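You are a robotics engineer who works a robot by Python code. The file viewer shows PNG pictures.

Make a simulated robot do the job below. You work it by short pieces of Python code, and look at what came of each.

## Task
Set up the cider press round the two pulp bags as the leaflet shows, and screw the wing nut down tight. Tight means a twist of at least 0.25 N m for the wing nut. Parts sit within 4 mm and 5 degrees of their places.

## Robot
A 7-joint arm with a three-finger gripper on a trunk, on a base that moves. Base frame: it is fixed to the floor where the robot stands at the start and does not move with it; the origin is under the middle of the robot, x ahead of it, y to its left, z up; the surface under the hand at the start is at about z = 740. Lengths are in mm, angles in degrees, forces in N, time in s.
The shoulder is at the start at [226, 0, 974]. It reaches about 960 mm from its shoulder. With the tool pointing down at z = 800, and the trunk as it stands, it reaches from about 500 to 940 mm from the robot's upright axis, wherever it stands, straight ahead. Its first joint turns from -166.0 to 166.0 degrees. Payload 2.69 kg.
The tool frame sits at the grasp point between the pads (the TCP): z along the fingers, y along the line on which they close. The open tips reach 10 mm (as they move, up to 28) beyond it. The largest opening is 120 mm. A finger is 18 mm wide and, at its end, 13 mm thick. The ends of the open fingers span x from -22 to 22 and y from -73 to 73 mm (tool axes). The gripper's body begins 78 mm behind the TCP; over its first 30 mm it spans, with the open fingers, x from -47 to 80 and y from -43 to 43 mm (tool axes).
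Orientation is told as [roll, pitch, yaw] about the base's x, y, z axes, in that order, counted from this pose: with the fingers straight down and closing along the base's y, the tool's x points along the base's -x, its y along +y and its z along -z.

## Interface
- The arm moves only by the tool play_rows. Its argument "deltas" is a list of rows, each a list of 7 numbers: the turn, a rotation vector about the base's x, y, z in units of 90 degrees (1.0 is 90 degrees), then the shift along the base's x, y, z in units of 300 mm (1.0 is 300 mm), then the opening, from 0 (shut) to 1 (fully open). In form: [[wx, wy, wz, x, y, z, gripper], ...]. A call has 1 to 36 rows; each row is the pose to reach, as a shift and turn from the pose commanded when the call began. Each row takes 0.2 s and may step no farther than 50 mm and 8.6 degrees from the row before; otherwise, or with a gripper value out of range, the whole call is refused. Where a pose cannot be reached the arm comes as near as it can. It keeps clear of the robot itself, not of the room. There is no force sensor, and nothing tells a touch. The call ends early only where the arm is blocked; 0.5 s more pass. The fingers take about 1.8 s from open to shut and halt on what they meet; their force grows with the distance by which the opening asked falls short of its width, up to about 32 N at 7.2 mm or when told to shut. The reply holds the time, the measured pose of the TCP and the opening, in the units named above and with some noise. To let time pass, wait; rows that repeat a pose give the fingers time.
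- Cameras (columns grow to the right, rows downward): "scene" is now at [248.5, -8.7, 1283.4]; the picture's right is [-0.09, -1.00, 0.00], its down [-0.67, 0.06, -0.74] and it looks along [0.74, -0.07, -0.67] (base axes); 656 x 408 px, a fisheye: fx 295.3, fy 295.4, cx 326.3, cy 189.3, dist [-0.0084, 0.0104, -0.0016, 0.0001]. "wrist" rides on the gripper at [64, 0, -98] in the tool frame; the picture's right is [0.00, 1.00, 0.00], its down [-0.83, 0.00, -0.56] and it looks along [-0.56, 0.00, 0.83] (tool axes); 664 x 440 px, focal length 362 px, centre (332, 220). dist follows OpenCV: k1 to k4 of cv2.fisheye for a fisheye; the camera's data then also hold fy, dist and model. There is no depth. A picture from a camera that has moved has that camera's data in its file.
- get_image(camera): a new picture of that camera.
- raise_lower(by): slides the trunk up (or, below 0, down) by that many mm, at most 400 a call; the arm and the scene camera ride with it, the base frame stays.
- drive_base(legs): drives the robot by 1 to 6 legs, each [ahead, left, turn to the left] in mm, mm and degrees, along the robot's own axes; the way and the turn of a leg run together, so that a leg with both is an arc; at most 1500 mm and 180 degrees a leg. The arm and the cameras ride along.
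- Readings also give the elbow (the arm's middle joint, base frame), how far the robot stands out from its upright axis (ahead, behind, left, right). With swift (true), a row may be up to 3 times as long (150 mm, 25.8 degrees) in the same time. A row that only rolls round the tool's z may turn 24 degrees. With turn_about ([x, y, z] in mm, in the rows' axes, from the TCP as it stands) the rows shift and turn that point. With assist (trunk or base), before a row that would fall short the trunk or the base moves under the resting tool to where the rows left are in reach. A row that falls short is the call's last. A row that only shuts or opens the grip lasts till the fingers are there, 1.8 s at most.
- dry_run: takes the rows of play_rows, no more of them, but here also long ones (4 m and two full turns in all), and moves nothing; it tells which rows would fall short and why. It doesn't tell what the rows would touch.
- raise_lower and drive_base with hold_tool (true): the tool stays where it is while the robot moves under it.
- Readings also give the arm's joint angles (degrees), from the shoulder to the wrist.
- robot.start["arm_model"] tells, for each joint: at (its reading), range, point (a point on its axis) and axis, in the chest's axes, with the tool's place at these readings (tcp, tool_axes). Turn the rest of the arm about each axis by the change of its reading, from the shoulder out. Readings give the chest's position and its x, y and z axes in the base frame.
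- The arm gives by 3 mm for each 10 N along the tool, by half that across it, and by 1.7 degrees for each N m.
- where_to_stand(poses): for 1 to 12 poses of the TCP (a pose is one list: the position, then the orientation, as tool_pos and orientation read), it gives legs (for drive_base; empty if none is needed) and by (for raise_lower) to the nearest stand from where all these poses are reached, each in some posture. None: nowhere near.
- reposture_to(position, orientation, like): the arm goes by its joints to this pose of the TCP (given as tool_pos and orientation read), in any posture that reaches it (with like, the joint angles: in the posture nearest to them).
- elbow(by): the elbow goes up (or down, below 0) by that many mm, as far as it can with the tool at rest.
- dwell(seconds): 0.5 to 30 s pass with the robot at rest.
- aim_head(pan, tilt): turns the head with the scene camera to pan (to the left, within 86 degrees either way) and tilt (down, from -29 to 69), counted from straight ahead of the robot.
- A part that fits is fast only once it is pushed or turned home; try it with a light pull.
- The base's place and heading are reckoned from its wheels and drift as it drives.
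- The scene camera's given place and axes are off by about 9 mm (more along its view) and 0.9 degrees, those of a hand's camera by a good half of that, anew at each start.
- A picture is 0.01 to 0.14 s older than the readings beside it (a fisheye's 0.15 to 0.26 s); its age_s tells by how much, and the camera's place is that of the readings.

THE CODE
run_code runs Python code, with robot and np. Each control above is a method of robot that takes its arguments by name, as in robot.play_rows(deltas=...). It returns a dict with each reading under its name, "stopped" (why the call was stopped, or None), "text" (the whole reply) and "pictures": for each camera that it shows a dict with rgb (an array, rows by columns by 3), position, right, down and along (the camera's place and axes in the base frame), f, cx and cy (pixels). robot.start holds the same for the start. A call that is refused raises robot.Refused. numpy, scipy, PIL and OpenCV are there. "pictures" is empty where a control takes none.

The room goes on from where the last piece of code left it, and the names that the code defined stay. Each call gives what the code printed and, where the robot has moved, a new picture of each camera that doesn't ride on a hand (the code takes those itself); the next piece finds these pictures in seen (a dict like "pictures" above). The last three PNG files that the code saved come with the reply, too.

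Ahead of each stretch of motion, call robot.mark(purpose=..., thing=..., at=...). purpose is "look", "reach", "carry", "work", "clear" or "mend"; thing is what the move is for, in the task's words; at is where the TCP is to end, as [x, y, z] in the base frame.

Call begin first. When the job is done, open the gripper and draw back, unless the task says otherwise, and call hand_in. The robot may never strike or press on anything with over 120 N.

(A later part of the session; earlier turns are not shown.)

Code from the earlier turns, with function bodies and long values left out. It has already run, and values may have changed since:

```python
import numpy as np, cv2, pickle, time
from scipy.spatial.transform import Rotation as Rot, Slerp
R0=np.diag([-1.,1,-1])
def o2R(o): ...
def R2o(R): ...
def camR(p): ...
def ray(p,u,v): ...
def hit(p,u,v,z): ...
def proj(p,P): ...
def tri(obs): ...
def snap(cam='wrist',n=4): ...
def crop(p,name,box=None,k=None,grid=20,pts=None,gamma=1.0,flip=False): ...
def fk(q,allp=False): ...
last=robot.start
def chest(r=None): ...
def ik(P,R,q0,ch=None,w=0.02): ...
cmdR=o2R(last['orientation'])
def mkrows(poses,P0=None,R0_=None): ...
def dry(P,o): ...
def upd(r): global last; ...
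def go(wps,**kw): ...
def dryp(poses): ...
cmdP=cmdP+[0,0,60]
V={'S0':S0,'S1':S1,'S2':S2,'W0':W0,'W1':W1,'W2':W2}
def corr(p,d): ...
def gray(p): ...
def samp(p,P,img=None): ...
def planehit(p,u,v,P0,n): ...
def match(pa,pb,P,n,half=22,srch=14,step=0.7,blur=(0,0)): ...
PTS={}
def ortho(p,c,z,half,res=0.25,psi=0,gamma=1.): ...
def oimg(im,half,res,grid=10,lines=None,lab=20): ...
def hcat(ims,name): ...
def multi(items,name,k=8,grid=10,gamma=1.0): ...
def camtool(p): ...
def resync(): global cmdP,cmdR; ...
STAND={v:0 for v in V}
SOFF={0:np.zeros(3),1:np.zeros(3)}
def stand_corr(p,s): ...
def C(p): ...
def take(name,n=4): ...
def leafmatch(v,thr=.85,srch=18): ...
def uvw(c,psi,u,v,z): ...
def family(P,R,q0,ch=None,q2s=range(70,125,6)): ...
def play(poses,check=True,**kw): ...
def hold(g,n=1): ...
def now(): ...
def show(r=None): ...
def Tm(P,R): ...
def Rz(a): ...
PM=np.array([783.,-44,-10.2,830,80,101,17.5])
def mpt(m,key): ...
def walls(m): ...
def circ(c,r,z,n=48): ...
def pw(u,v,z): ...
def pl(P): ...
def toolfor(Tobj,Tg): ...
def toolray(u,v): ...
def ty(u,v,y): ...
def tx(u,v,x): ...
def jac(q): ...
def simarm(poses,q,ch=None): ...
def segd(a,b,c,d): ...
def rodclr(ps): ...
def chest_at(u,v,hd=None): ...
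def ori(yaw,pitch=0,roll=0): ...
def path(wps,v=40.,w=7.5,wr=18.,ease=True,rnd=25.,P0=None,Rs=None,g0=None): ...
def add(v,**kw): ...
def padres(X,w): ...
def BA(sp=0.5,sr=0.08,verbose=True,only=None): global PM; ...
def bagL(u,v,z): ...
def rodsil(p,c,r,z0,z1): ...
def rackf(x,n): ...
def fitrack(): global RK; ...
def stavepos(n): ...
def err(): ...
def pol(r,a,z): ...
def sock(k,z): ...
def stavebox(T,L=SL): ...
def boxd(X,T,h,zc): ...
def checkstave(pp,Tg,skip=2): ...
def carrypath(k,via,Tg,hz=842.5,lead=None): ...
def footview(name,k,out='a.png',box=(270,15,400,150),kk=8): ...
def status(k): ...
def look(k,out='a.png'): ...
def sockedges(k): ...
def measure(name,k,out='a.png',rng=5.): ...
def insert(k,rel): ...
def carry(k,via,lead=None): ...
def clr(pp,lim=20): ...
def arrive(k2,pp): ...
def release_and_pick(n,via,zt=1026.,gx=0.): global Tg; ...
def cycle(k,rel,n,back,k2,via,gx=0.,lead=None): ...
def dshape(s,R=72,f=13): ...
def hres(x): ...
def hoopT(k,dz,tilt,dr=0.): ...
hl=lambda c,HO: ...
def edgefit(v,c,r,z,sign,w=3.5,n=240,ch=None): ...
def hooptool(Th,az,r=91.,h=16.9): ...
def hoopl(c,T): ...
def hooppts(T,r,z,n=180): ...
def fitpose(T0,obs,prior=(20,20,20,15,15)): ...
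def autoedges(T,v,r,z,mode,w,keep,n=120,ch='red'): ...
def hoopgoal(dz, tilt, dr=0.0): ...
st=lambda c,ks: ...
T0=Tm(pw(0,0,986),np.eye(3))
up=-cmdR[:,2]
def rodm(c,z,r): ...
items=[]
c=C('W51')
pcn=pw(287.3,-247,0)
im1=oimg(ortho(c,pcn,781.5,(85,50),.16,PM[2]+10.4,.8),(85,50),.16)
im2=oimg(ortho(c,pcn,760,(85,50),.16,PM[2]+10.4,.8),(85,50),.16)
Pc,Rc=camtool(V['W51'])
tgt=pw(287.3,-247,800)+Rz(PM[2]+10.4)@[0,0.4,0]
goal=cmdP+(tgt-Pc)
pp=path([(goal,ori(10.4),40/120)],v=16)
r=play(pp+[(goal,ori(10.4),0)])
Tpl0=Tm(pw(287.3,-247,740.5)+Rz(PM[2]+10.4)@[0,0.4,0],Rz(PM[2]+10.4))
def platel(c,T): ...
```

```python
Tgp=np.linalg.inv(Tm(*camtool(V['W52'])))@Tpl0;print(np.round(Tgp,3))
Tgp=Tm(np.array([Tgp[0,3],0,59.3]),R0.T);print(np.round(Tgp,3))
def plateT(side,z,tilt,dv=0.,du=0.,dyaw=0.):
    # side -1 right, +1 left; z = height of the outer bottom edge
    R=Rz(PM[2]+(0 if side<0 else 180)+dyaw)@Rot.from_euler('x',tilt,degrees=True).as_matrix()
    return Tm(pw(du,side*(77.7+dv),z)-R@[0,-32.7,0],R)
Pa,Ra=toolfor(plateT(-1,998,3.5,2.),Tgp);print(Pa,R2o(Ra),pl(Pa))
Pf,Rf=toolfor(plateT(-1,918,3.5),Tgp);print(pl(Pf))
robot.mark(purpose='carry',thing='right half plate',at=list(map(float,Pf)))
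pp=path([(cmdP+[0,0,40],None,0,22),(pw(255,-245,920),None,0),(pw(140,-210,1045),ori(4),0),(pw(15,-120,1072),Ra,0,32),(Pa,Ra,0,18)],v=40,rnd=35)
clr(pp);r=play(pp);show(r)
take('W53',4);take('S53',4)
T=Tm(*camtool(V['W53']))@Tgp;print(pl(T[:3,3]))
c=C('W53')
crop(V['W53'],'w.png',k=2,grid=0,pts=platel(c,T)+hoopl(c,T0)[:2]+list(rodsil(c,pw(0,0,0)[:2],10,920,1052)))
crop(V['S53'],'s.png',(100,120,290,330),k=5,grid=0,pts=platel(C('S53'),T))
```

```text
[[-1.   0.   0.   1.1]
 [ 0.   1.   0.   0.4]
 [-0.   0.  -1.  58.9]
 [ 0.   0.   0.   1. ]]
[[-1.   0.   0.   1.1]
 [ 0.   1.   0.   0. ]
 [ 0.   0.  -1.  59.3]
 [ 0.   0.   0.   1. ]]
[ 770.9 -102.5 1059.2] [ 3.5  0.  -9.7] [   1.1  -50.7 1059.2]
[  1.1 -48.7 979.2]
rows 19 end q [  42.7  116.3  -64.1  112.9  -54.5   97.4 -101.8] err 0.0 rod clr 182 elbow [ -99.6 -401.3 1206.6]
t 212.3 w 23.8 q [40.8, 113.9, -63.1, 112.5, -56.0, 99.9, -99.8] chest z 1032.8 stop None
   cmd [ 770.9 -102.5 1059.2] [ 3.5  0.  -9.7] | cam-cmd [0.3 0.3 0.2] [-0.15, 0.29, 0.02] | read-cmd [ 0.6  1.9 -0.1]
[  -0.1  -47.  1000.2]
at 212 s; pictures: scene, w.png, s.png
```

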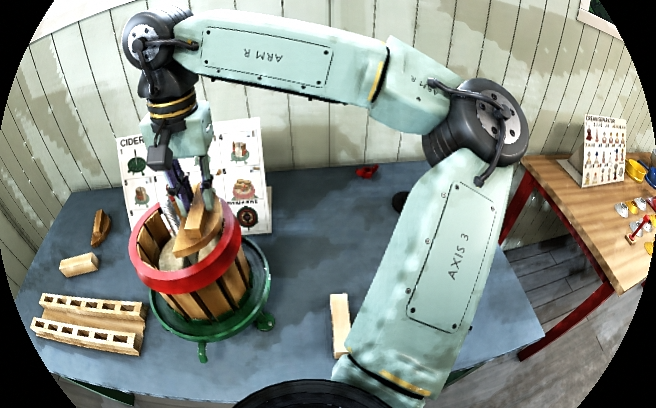

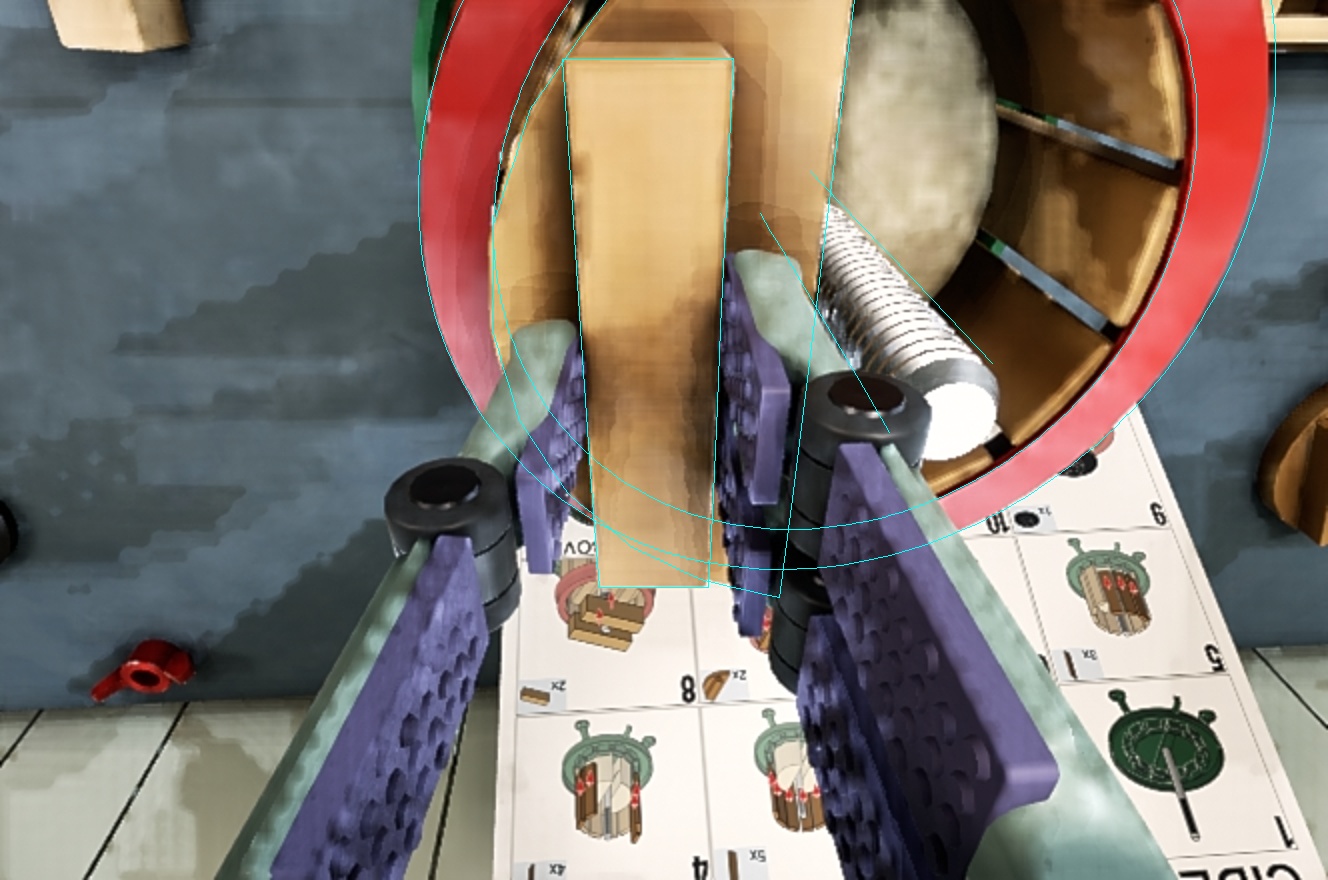

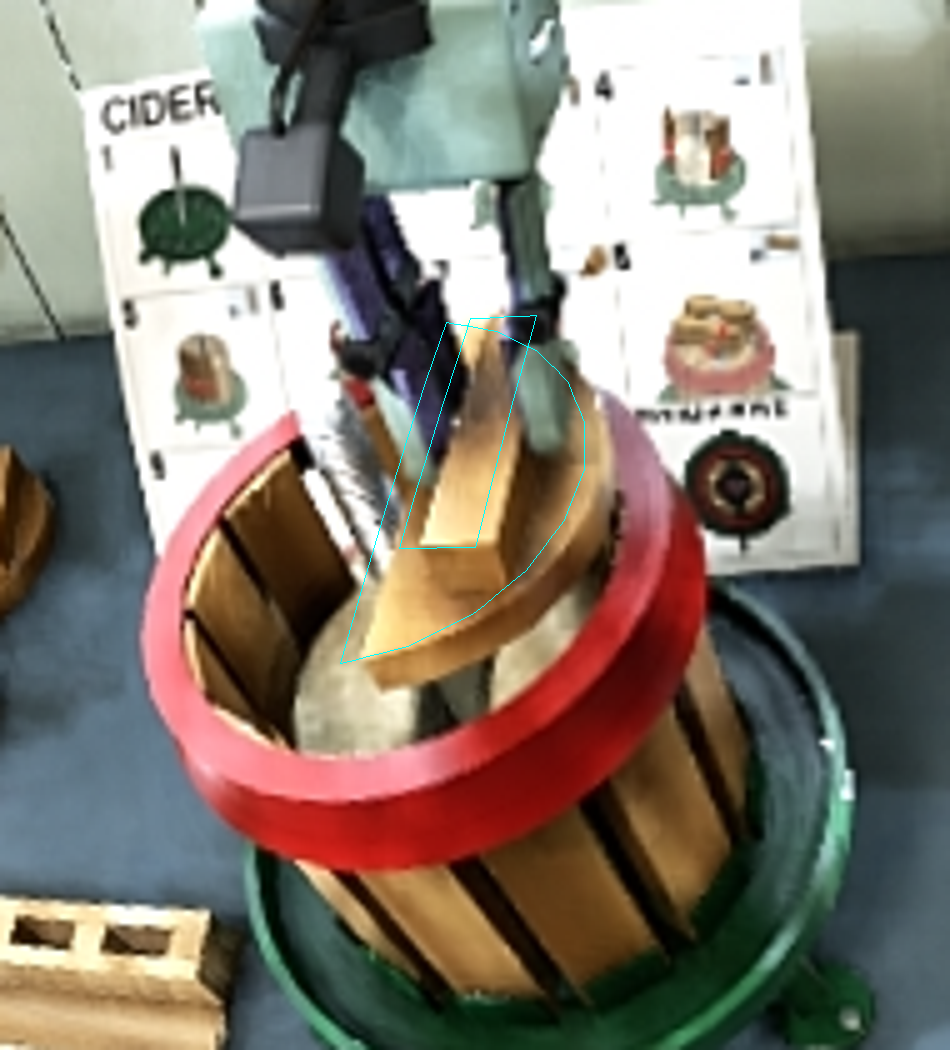

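```python
take('W54',4);take('S54',4)
print(V['W54'].get('age_s'),V['S54'].get('age_s'),V['S53'].get('age_s'))
c=C('W54');T=Tm(*camtool(V['W54']))@Tgp;print(pl(T[:3,3]))
def ringl(r): return np.c_[r*np.cos(np.linspace(0,2*np.pi,200)),r*np.sin(np.linspace(0,2*np.pi,200))]
im=oimg(ortho(c,pw(0,0,0),986,(110,110),.2,PM[2],.9),(110,110),.2,lines=[ringl(84.1),ringl(100.8)]);im.save('a.png')
crop(V['S54'],'s.png',(100,120,290,330),k=5,grid=0,pts=platel(C('S54'),T))
```

```text
0.048 0.257 0.257
[  -0.1  -47.  1000.2]
at 212 s; pictures: a.png, s.png
```

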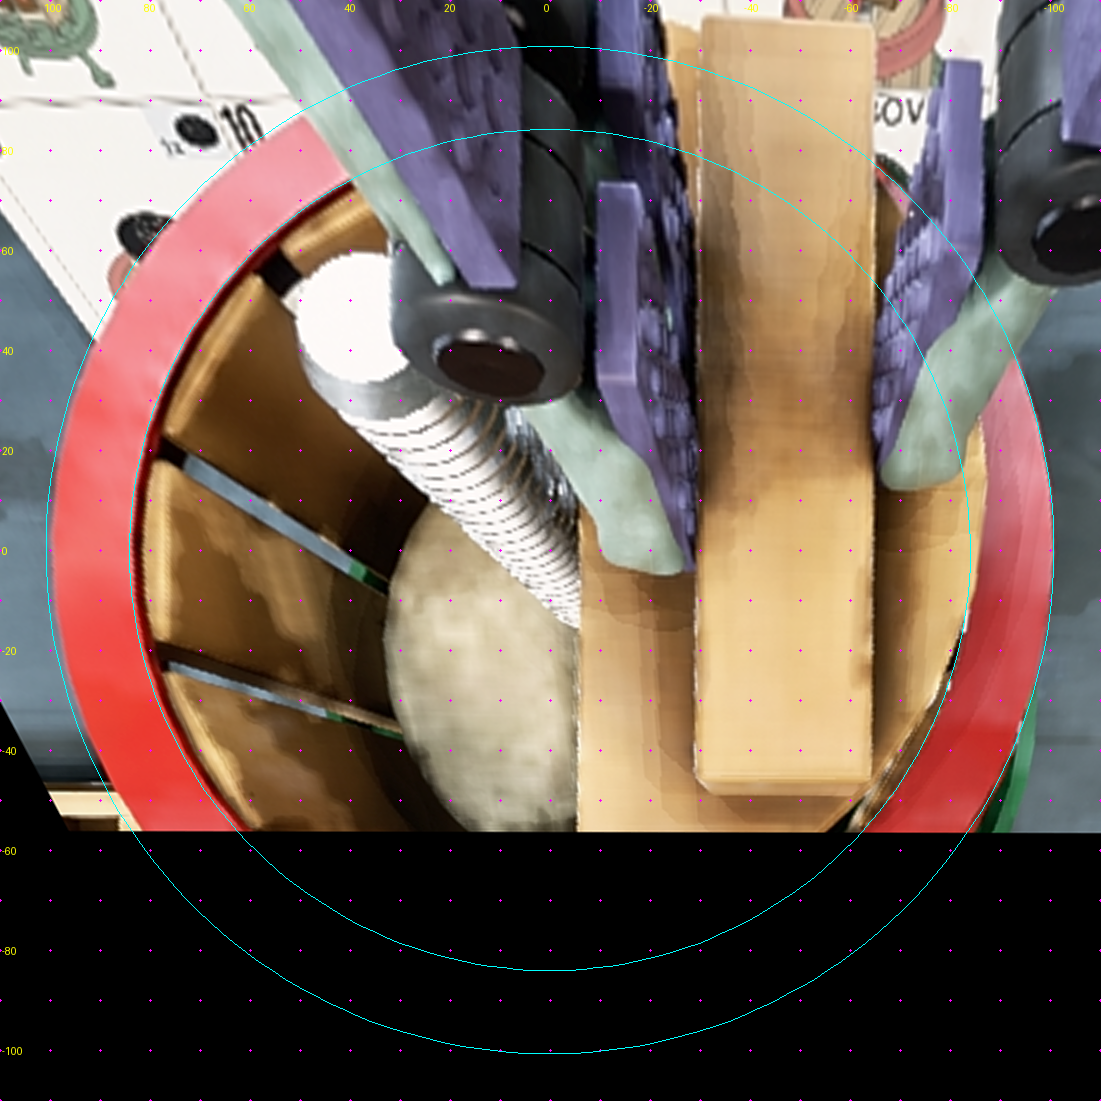

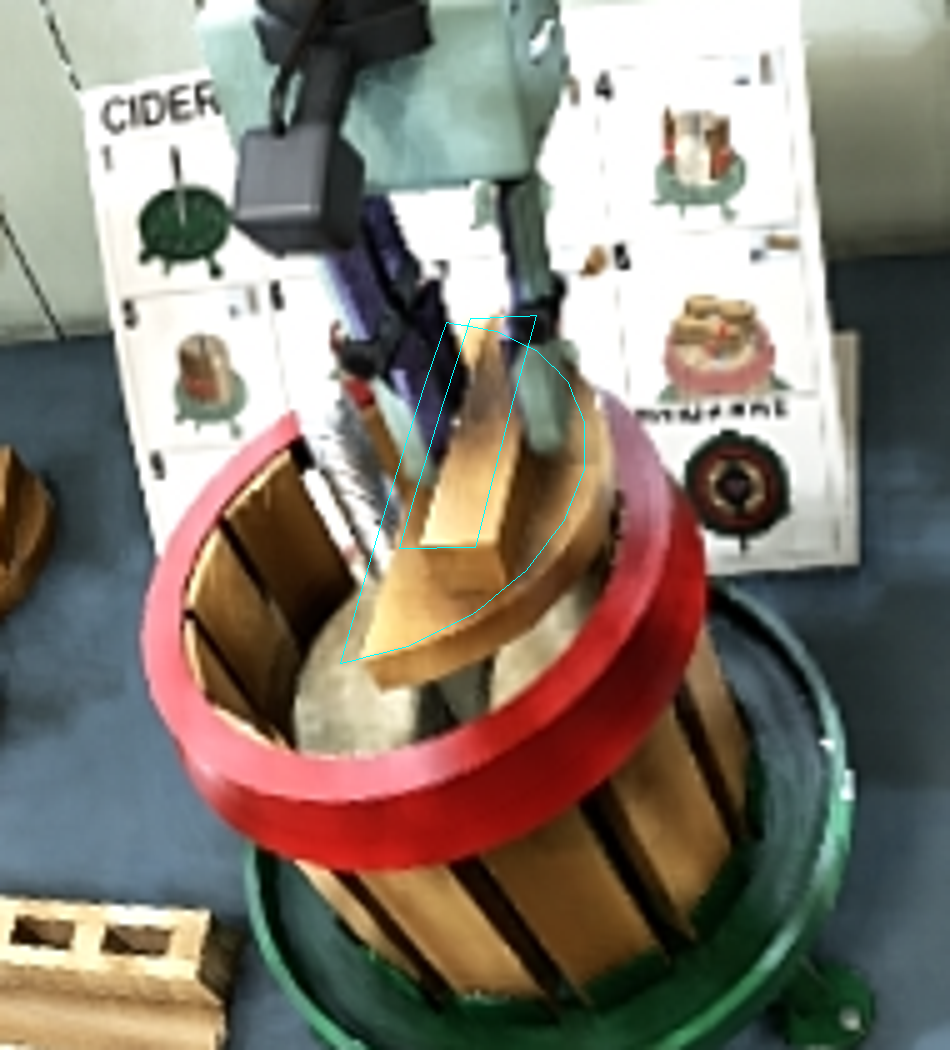

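```python
P1,R1=toolfor(plateT(-1,989,3.5,0.9),Tgp);P2,_=toolfor(plateT(-1,974,3.5,0.9),Tgp);P3,_=toolfor(plateT(-1,920,3.5,0.9),Tgp)
robot.mark(purpose='carry',thing='right half plate',at=list(map(float,P3)))
pp=path([(P1,R1,0,7),(P2,R1,0,7),(P3+[0,0,8],R1,0,12),(P3,R1,0,5)],v=10,rnd=4)
clr(pp);r=play(pp);show(r)
take('W55',4);take('S55',4)
c=C('W55');T=Tm(*camtool(V['W55']))@Tgp;print(pl(T[:3,3]))
crop(V['W55'],'w.png',k=2,grid=0,pts=platel(c,T)+hoopl(c,T0)[:2]+list(rodsil(c,pw(0,0,0)[:2],10,920,1052)))
crop(V['S55'],'s.png',(100,120,290,330),k=5,grid=0,pts=platel(C('S55'),T))
```

```text
rows 11 end q [ 41.9 108.7 -70.1 120.6 -63.2  93.1 -98.1] err 0.1 rod clr 107 elbow [ -80.9 -411.7 1159.7]
t 215.1 w 23.8 q [41.6, 108.4, -70.2, 120.3, -63.3, 93.5, -97.8] chest z 1032.6 stop None
   cmd [ 771.1 -101.5  981.2] [ 3.5  0.  -9.7] | cam-cmd [ 0.   0.1 -0. ] [0.01, 0.37, -0.06] | read-cmd [-0.1  0.5 -0.2]
[ -0.4 -45.9 922. ]
at 215 s; pictures: scene, w.png, s.png
```

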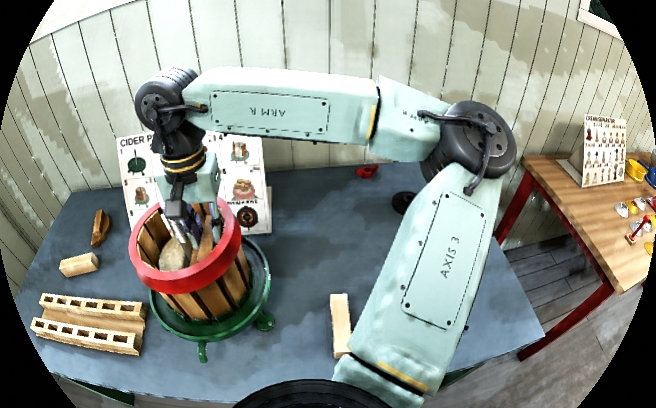

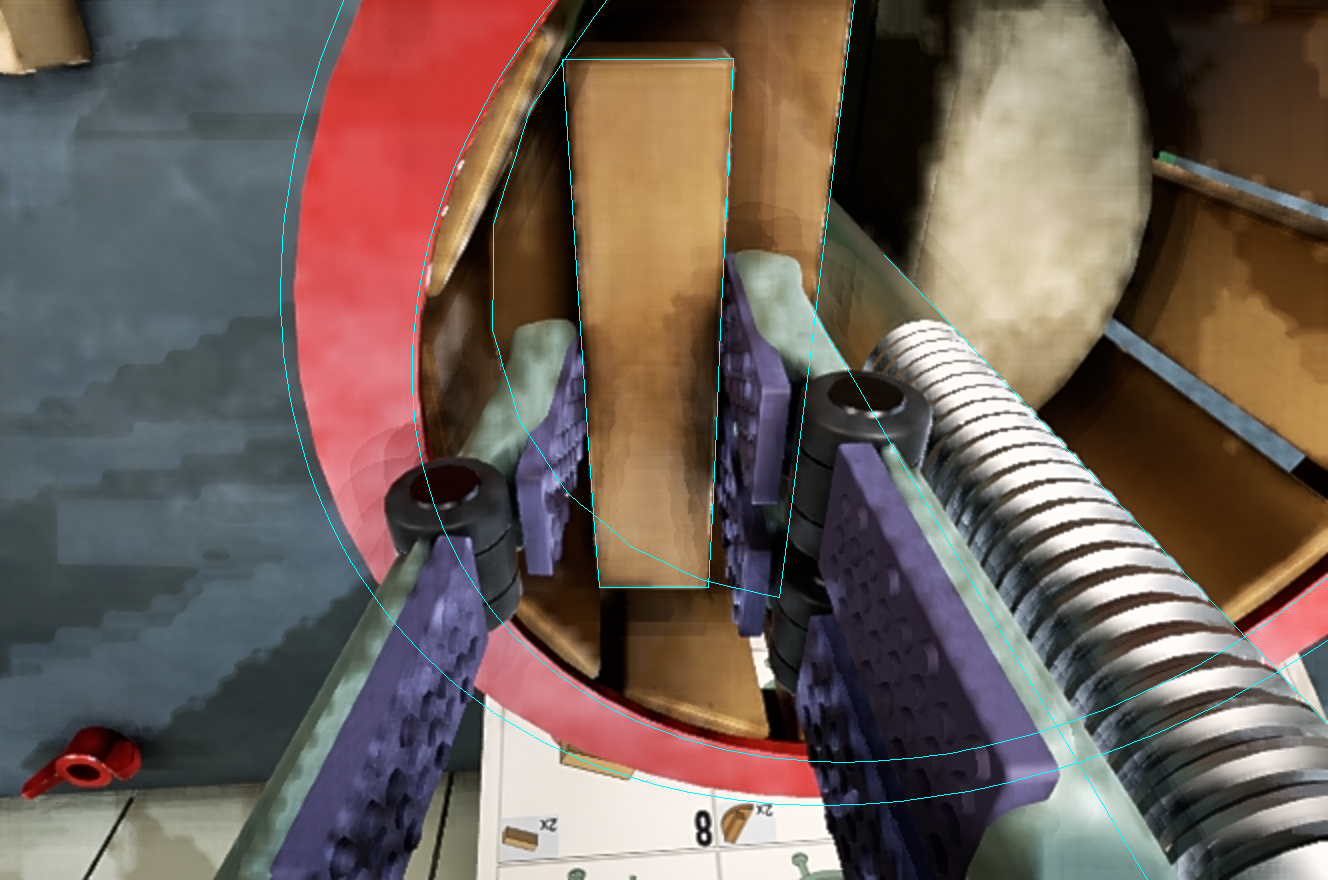

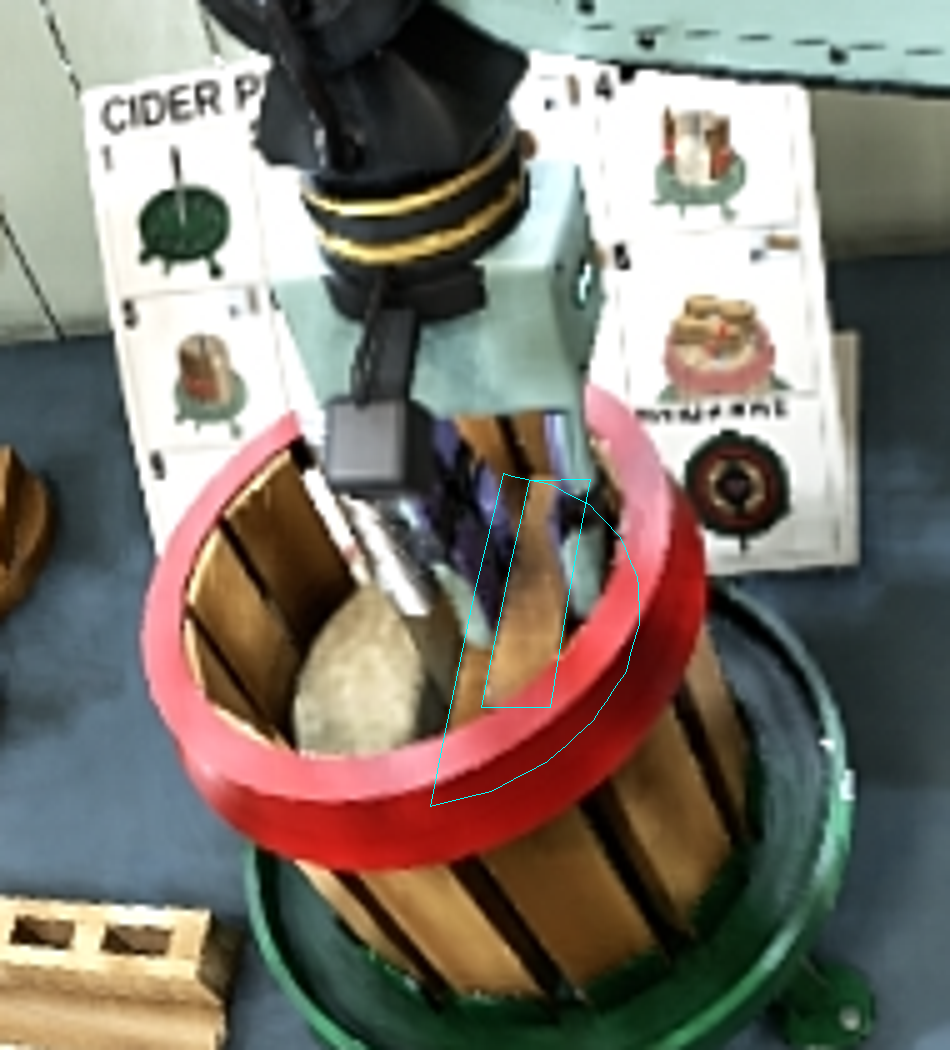

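```python
r=play(path([(cmdP+[0,0,-4.5],None,0)],v=2.5));show(r)
take('W56',4)
c=C('W56');T=Tm(*camtool(V['W56']))@Tgp;print(pl(T[:3,3]))
crop(V['W56'],'w.png',k=2,grid=0,pts=platel(c,T)+hoopl(c,T0)[:2]+list(rodsil(c,pw(0,0,0)[:2],10,920,1052)))
```

```text
t 215.8 w 23.8 q [41.4, 108.3, -70.5, 120.5, -63.6, 93.2, -97.6] chest z 1032.8 stop None
   cmd [ 771.1 -101.5  976.7] [ 3.5  0.  -9.7] | cam-cmd [0.  0.9 2.2] [-0.13, 0.32, 0.04] | read-cmd [1.3 1.1 2.3]
[ -0.4 -45.2 919.6]
at 216 s; pictures: scene, w.png
```

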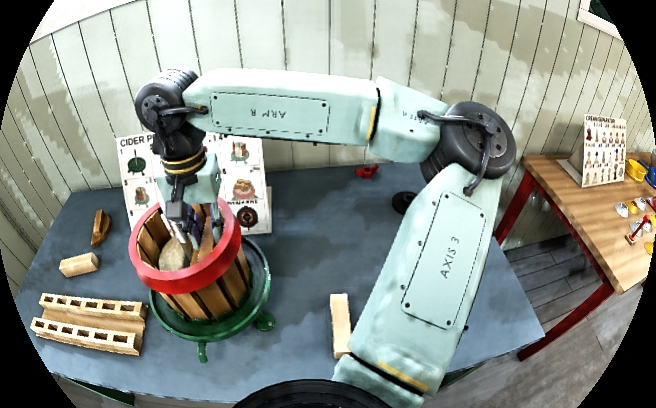

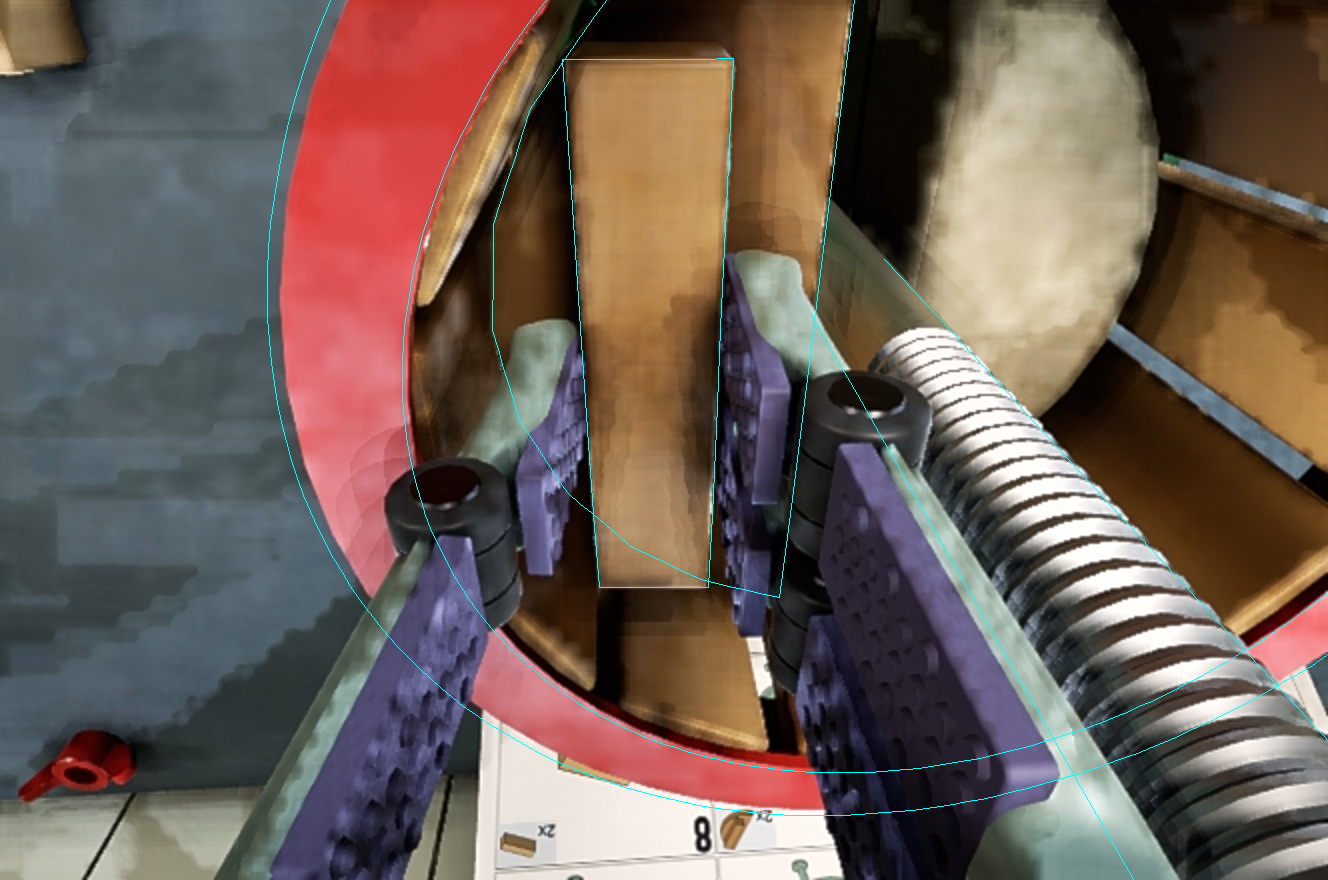

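```python
up=-cmdR[:,2];Pn=cmdP+[0,0,2]
robot.mark(purpose='clear',thing='right half plate',at=list(map(float,pw(0,-50,1120))))
pp=[(cmdP+[0,0,1.5],cmdR.copy(),29/120),(Pn,cmdR.copy(),29/120),(Pn,cmdR.copy(),29/120)]
pp+=path([(Pn+up*14,None,29/120,7),(Pn+up*45,None,29/120,20),(pw(0,-52,1120),ori(0),40/120)],v=35,P0=Pn,g0=29/120,rnd=5)
clr(pp);r=play(pp);show(r)
take('W57',4);take('S57',4)
c=C('W57');T=plateT(-1,917.5,0)
crop(V['W57'],'w.png',k=2,grid=0,pts=platel(c,T)+hoopl(c,T0)[:2]+list(rodsil(c,pw(0,0,0)[:2],10,920,1052)))
im=oimg(ortho(c,pw(0,0,0),937,(110,110),.2,PM[2],.8),(110,110),.2,lines=[ringl(80.8),ringl(10)]);im.save('a.png')
print(r['text'])
for v in V:
    if v[0]=='S' and v in STAND: print(v,STAND[v],np.round(pl(C(v)['position'])).tolist(),end='; ')
```

```text
rows 11 end q [  38.2  119.6  -59.9  104.1  -52.1  107.6 -101.6] err 0.1 rod clr 104 elbow [ -79.2 -412.1 1156.6]
t 218.4 w 40.6 q [38.5, 119.4, -59.8, 104.1, -52.2, 107.4, -101.6] chest z 1032.1 stop None
   cmd [ 769.7 -103.7 1120. ] [ 0.   0.  -9.7] | cam-cmd [ 1.9 -0.8  0.2] [0.22, -0.05, 0.01] | read-cmd [ 2.2  0.3 -0.1]
clock: 218.4
tool_pos: [771.9, -103.4, 1119.9]
orientation: [0.4, 0.0, -9.9]
width: 40.6
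joint angles: [38.5, 119.4, -59.8, 104.1, -52.2, 107.4, -101.6]
elbow: [620.4, -408.7, 1225.1]
joints allow a turn about the tool's z of: [270.0, -70.0]
trunk travel left (down, up): [-610.0, 3.0]
robot x, y, heading: [180.9, -148.3, -11.5]
stands out: [618.0, 306.0, 306.0, 306.0]
chest position: [303.0, -175.4, 1032.1]
chest axes: [[0.9804, -0.197, 0.0], [0.197, 0.9804, 0.0], [0.0, 0.0, 1.0]]
head pan, tilt: [-5.4, 42.2]
S0 0 [-526.0, -53.0, 1279.0]; S1 0 [-526.0, -53.0, 1337.0]; S2 0 [-526.0, -53.0, 1339.0]; S3 1 [-371.0, -406.0, 1339.0]; S4 1 [-371.0, -406.0, 1336.0]; S7 1 [-370.0, -406.0, 1338.0]; S8 1 [-370.0, -406.0, 1338.0]; S10 1 [-371.0, -406.0, 1339.0]; S11 2 [-376.0, 152.0, 1339.0]; S12 2 [-376.0, 152.0, 1340.0]; S13 2 [-376.0, 152.0, 1338.0]; S16 2 [-375.0, 152.0, 1340.0]; S18 2 [-376.0, 152.0, 1339.0]; S40 2 [-376.0, 152.0, 1340.0]; S41 2 [-376.0, 152.0, 1339.0]; S42 3 [-325.0, -218.0, 1339.0]; S44 3 [-324.0, -218.0, 1339.0]; S45 3 [-325.0, -218.0, 1340.0]; S46 3 [-325.0, -218.0, 1340.0]; S47 3 [-324.0, -218.0, 1340.0]; S48 3 [-325.0, -218.0, 1340.0]; S49 3 [-325.0, -218.0, 1340.0]; S51 3 [-325.0, -218.0, 1339.0]; S53 3 [-325.0, -218.0, 1339.0]; S54 3 [-325.0, -218.0, 1339.0]; S55 3 [-325.0, -218.0, 1338.0]; S57 3 [-325.0, -218.0, 1338.0];
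at 218 s; pictures: scene, w.png, a.png
```

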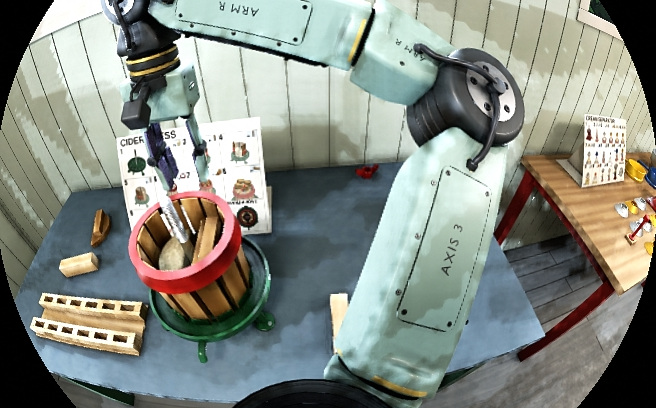

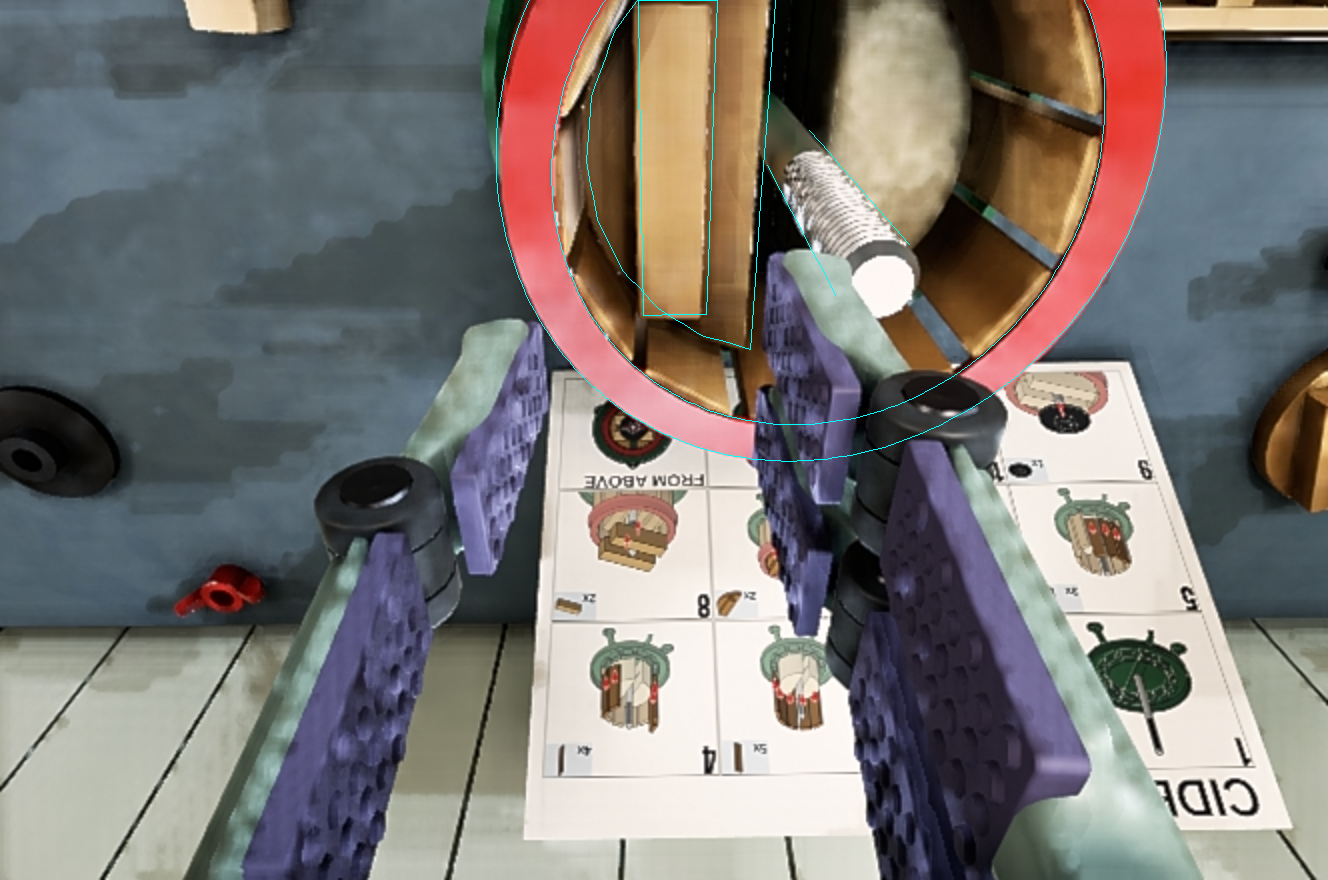

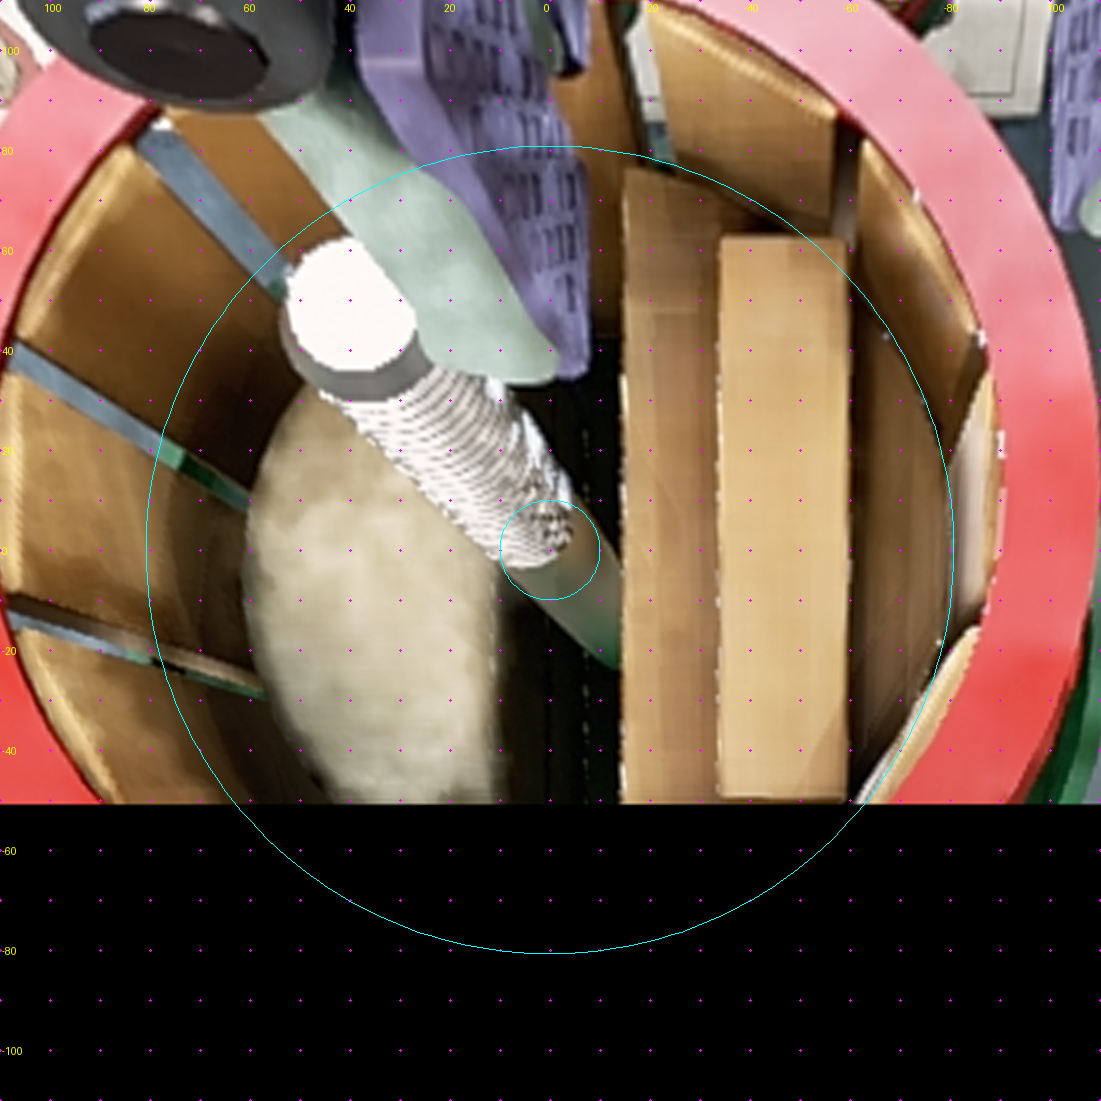

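```python
def obst():
    o=[pw(0,0,z) for z in np.arange(950,1059,9)];r=[10]*len(o)
    for a in range(0,360,10): o.append(pol(95,a,975));r.append(12)
    Lp=np.array([PTS[n] for n in PTS if n[0]=='L']);Lq=np.array([pl(p) for p in Lp]);k=np.polyfit(Lq[:,2],Lq[:,0],1)
    for v in np.arange(-128,260,15):
        for z in (1005,975,940,900): o.append(pw(np.polyval(k,z),v,z));r.append(3)
    return np.array(o),np.array(r)
def armclr(ps,O=None):
    o,r=O or obst()
    def sd(a,b):
        d=b-a;t=np.clip((o-a)@d/(d@d),0,1);return np.linalg.norm(o-a-t[:,None]*d,axis=1)-r
    return min(sd(ps[1],ps[3]).min()-75,sd(ps[3],ps[5]).min()-60,(np.linalg.norm(o-ps[3],axis=1)-r).min()-85)
Lq=np.array([pl(PTS[n]) for n in PTS if n[0]=='L']);print(Lq.min(0),Lq.max(0))
qc=np.mean([pl(PTS[k]) for k in('qNL','qNR','qFL','qFR')],0);kc=(pl(PTS['kRF'])+pl(PTS['kLN']))/2;bc=np.mean([pl(PTS[k]) for k in('bNL','bNR','bFL','bFR')],0);print(qc,kc,bc)
O=obst()
for su,sv in((-350,200),(-350,250),(-350,300),(-380,300),(-350,350)):
    ch=chest_at(su,sv,-11.5-PM[2]) if False else None
print(pl(last['chest position']))
```

```text
[ 202.7 -110.9  781.6] [326.  231.7 993.5]
[244.9 448.5 781.2] [ 81.6 461.4 785.1] [ -97.1 -271.2  785.1]
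[-448.  -201.  1032.1]
at 218 s; pictures: none, as the robot has not moved
```

```python
def simseq(su,sv,hd,q0,seq,verbose=True):
    ch=chest_at(su,sv,hd);c0,A0=chest()
    P0=ch[0]+ch[1]@A0.T@(cmdP-c0);Rs=ch[1]@A0.T@cmdR;q=q0
    for name,wps in seq:
        pp=path(wps,P0=P0,Rs=Rs,g0=0);o=simarm(pp,q,ch);d=[armclr(x[2],O) for x in o];i=int(np.argmin(d))
        print('  ',name,'q',np.round(o[-1][0]).tolist(),'err %.1f clr %.0f'%(max(x[1] for x in o),d[i]),'elbow',np.round(pl(o[i][2][3])).tolist())
        P0,Rs=pp[-1][:2];q=o[-1][0]
seq=[('pickL',[(pw(240,446,900),ori(19.7),0),(pw(245,448,800),None,0)]),
 ('placeL',[(pw(230,430,930),None,0),(pw(140,300,1060),ori(-80),0),(pw(10,120,1072),ori(-180),0),(pw(0,49,1060),None,0),(pw(0,49,978),None,0)]),
 ('pickK',[(pw(0,52,1070),None,0),(pw(50,300,1030),ori(-110),0),(pw(76,480,900),ori(-75),0),(pw(76,484,800),None,0)]),
 ('placeK',[(pw(76,480,900),None,0),(pw(50,240,1070),ori(-90),0),(pw(30,24,1060),None,0),(pw(30,24,1017),None,0)]),
 ('pickB',[(pw(30,24,1110),None,0),(pw(-60,-150,1100),ori(-150),0),(pw(-97,-271,900),ori(-184),0),(pw(-97,-271,800),None,0)]),
 ('placeB',[(pw(-97,-271,900),None,0),(pw(-70,-200,1070),ori(-220),0),(pw(-30,-24,1060),ori(-270),0),(pw(-30,-24,1017),None,0)])]
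for su,sv in((-350,200),(-350,250),(-350,300),(-350,350)):
    print(su,sv);simseq(su,sv,-11.5,last['joint angles'],seq)
```

```text
-350 200
   pickL q [8.0, 93.0, -94.0, 65.0, -86.0, 88.0, -145.0] err 0.0 clr 10 elbow [10.0, 173.0, 1048.0]
   placeL q [88.0, 114.0, -74.0, 120.0, -61.0, 91.0, 34.0] err 0.0 clr 14 elbow [10.0, 169.0, 1058.0]
   pickK q [14.0, 99.0, -97.0, 101.0, -82.0, 81.0, -21.0] err 0.0 clr 21 elbow [2.0, 134.0, 1087.0]
   placeK q [79.0, 101.0, -64.0, 110.0, -70.0, 111.0, -55.0] err 0.0 clr 30 elbow [-0.0, 132.0, 1097.0]
   pickB q [108.0, 90.0, -90.0, 96.0, -90.0, 90.0, -10.0] err 0.0 clr 110 elbow [-259.0, -138.0, 1126.0]
   placeB q [101.0, 122.0, -74.0, 115.0, -54.0, 90.0, 107.0] err 0.0 clr 128 elbow [-383.0, -99.0, 1234.0]
-350 250
   pickL q [15.0, 92.0, -93.0, 71.0, -87.0, 88.0, -146.0] err 0.0 clr 12 elbow [4.0, 178.0, 1045.0]
   placeL q [92.0, 115.0, -76.0, 116.0, -62.0, 90.0, 25.0] err 0.0 clr 16 elbow [3.0, 174.0, 1055.0]
   pickK q [22.0, 101.0, -98.0, 107.0, -82.0, 79.0, -24.0] err 0.0 clr 33 elbow [-12.0, 139.0, 1097.0]
   placeK q [83.0, 102.0, -66.0, 105.0, -71.0, 109.0, -64.0] err 0.0 clr 41 elbow [-14.0, 137.0, 1106.0]
   pickB q [105.0, 92.0, -92.0, 85.0, -88.0, 89.0, -18.0] err 0.0 clr 114 elbow [-283.0, -91.0, 1132.0]
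   placeB q [102.0, 122.0, -77.0, 109.0, -56.0, 90.0, 99.0] err 0.0 clr 128 elbow [-390.0, -51.0, 1230.0]
-350 300
   pickL q [22.0, 92.0, -92.0, 75.0, -88.0, 89.0, -148.0] err 0.0 clr 17 elbow [-6.0, 188.0, 1042.0]
   placeL q [95.0, 115.0, -79.0, 111.0, -63.0, 91.0, 17.0] err 0.0 clr 21 elbow [-8.0, 184.0, 1052.0]
   pickK q [30.0, 102.0, -98.0, 111.0, -82.0, 79.0, -27.0] err 0.0 clr 40 elbow [-30.0, 145.0, 1101.0]
   placeK q [86.0, 103.0, -68.0, 100.0, -73.0, 109.0, -72.0] err 0.0 clr 49 elbow [-34.0, 143.0, 1111.0]
   pickB q [100.0, 92.0, -93.0, 72.0, -87.0, 88.0, -26.0] err 0.0 clr 116 elbow [-299.0, -43.0, 1137.0]
   placeB q [102.0, 122.0, -81.0, 103.0, -57.0, 91.0, 91.0] err 0.0 clr 127 elbow [-390.0, -59.0, 1056.0]
-350 350
   pickL q [28.0, 91.0, -90.0, 78.0, -89.0, 90.0, -151.0] err 0.0 clr 28 elbow [-20.0, 202.0, 1037.0]
   placeL q [96.0, 115.0, -82.0, 105.0, -64.0, 91.0, 9.0] err 0.0 clr 30 elbow [-22.0, 199.0, 1047.0]
   pickK q [37.0, 102.0, -97.0, 115.0, -82.0, 78.0, -31.0] err 0.0 clr 47 elbow [-54.0, 153.0, 1103.0]
   placeK q [87.0, 104.0, -71.0, 93.0, -74.0, 108.0, -81.0] err 0.0 clr 56 elbow [-58.0, 152.0, 1112.0]
   pickB q [94.0, 90.0, -91.0, 55.0, -89.0, 90.0, -36.0] err 0.0 clr 103 elbow [-349.0, -12.0, 1036.0]
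   placeB q [100.0, 114.0, -79.0, 95.0, -65.0, 98.0, 87.0] err 0.0 clr 109 elbow [-349.0, -12.0, 1046.0]
at 218 s; pictures: none, as the robot has not moved
```

```python
for su,sv in((-380,320),(-400,320),(-370,340)):
    print(su,sv);simseq(su,sv,-11.5,last['joint angles'],seq)
def floorl(c): return [proj(c,circ(pw(-606,325,0)[:2],306,0,100)),proj(c,circ(pw(-606,325,0)[:2],306,350,100))]
multi([(V['S11'],(0,0,656,408),floorl(C('S11')),1),(V['S2'],(0,0,656,408),floorl(C('S2')),1)],'a.png',grid=0,gamma=.7)
crop(V['S11'],'b.png',(0,100,330,408),k=3,grid=20,gamma=.6)
```

```text
-380 320
   pickL q [20.0, 91.0, -91.0, 67.0, -89.0, 89.0, -154.0] err 0.0 clr 43 elbow [-33.0, 217.0, 1039.0]
   placeL q [90.0, 115.0, -82.0, 104.0, -63.0, 91.0, 13.0] err 0.0 clr 45 elbow [-35.0, 213.0, 1049.0]
   pickK q [31.0, 100.0, -97.0, 107.0, -82.0, 80.0, -32.0] err 0.0 clr 41 elbow [-63.0, 155.0, 1092.0]
   placeK q [82.0, 105.0, -72.0, 92.0, -74.0, 107.0, -77.0] err 0.0 clr 50 elbow [-66.0, 154.0, 1102.0]
   pickB q [93.0, 91.0, -91.0, 61.0, -88.0, 89.0, -30.0] err 0.0 clr 114 elbow [-377.0, -42.0, 1039.0]
   placeB q [96.0, 116.0, -80.0, 95.0, -63.0, 96.0, 92.0] err 0.0 clr 121 elbow [-376.0, -41.0, 1048.0]
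-400 320
   pickL q [17.0, 91.0, -91.0, 60.0, -88.0, 89.0, -158.0] err 0.0 clr 62 elbow [-48.0, 236.0, 1039.0]
   placeL q [87.0, 115.0, -84.0, 100.0, -64.0, 91.0, 13.0] err 0.0 clr 63 elbow [-49.0, 232.0, 1048.0]
   pickK q [30.0, 99.0, -97.0, 103.0, -82.0, 81.0, -35.0] err 0.0 clr 44 elbow [-79.0, 161.0, 1087.0]
   placeK q [79.0, 106.0, -73.0, 88.0, -74.0, 107.0, -78.0] err 0.0 clr 52 elbow [-82.0, 160.0, 1097.0]
   pickB q [90.0, 91.0, -92.0, 58.0, -88.0, 89.0, -30.0] err 0.0 clr 114 elbow [-376.0, -41.0, 1041.0]
   placeB q [92.0, 116.0, -82.0, 92.0, -63.0, 96.0, 91.0] err 0.0 clr 121 elbow [-376.0, -41.0, 1051.0]
-370 340
   pickL q [24.0, 91.0, -91.0, 72.0, -89.0, 90.0, -154.0] err 0.0 clr 40 elbow [-31.0, 214.0, 1038.0]
   placeL q [92.0, 116.0, -83.0, 103.0, -63.0, 91.0, 10.0] err 0.0 clr 42 elbow [-32.0, 211.0, 1048.0]
   pickK q [35.0, 101.0, -97.0, 110.0, -82.0, 79.0, -33.0] err 0.0 clr 47 elbow [-65.0, 157.0, 1098.0]
   placeK q [84.0, 105.0, -72.0, 91.0, -74.0, 107.0, -80.0] err 0.0 clr 55 elbow [-68.0, 156.0, 1107.0]
   pickB q [92.0, 91.0, -91.0, 56.0, -88.0, 89.0, -34.0] err 0.0 clr 107 elbow [-359.0, -22.0, 1038.0]
   placeB q [97.0, 115.0, -80.0, 94.0, -64.0, 97.0, 89.0] err 0.0 clr 113 elbow [-359.0, -21.0, 1048.0]
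at 218 s; pictures: a.png, b.png
```

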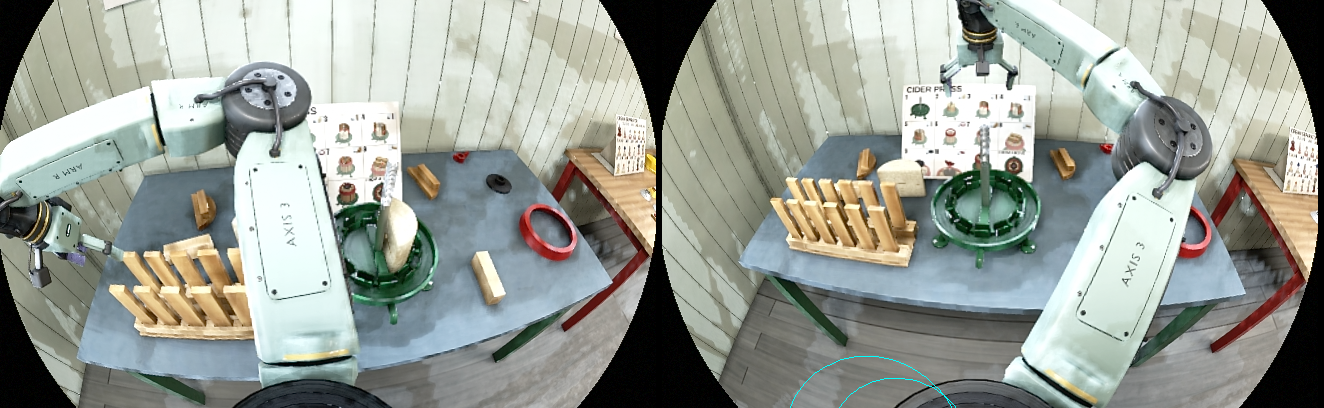

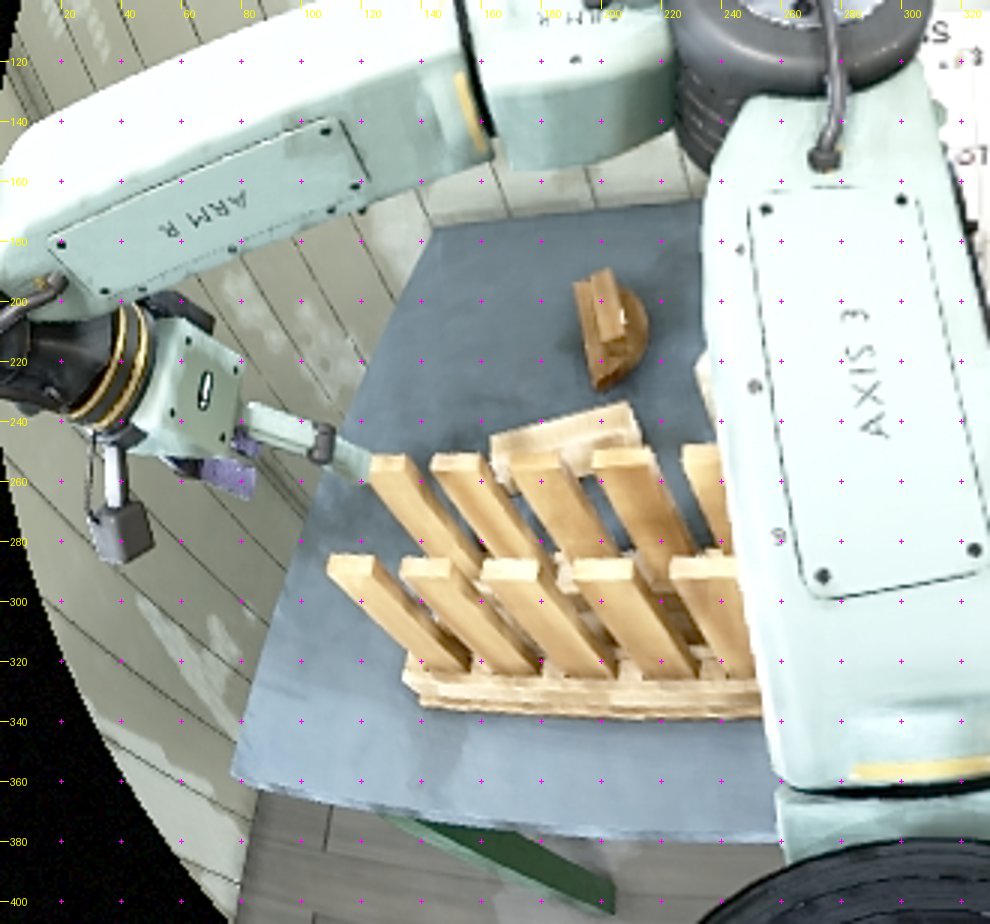

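```python
robot.mark(purpose='reach',thing='left half plate',at=list(map(float,pw(245,448.5,800))))
r=upd(robot.drive_base(legs=[[-54,522,0]]));print(r['text'])
CUR=4;SOFF[4]=np.zeros(3);resync()
take('S58',4);take('W58',4)
leafmatch('S58');leafmatch('W58')
crop(V['W58'],'w.png',k=2,grid=20,pts=[proj(C('W58'),np.array([PTS[k] for k in('qNL','qNR','qFR','qFL','qNL')])),proj(C('W58'),np.array([PTS[k] for k in('kRN','kRF','kLF','kLN','kRN')]))])
crop(V['S58'],'s.png',k=2,grid=0,pts=hoopl(C('S58'),T0))
```

```text
clock: 223.2
tool_pos: [822.2, 422.5, 1119.4]
orientation: [0.4, 0.0, -10.0]
width: 40.6
joint angles: [38.5, 119.4, -59.8, 104.1, -52.2, 107.5, -101.6]
elbow: [673.2, 117.2, 1224.3]
trunk travel left (down, up): [-610.0, 4.0]
robot x, y, heading: [227.6, 375.7, -11.9]
stands out: [618.0, 306.0, 306.0, 306.0]
chest position: [354.1, 352.7, 1031.3]
chest axes: [[0.9802, -0.198, 0.0], [0.198, 0.9802, -0.0002], [0.0, 0.0002, 1.0]]
head pan, tilt: [-5.4, 42.2]
S58 14 leaflet matches
W58 11 leaflet matches
at 223 s; pictures: scene, w.png, s.png
```

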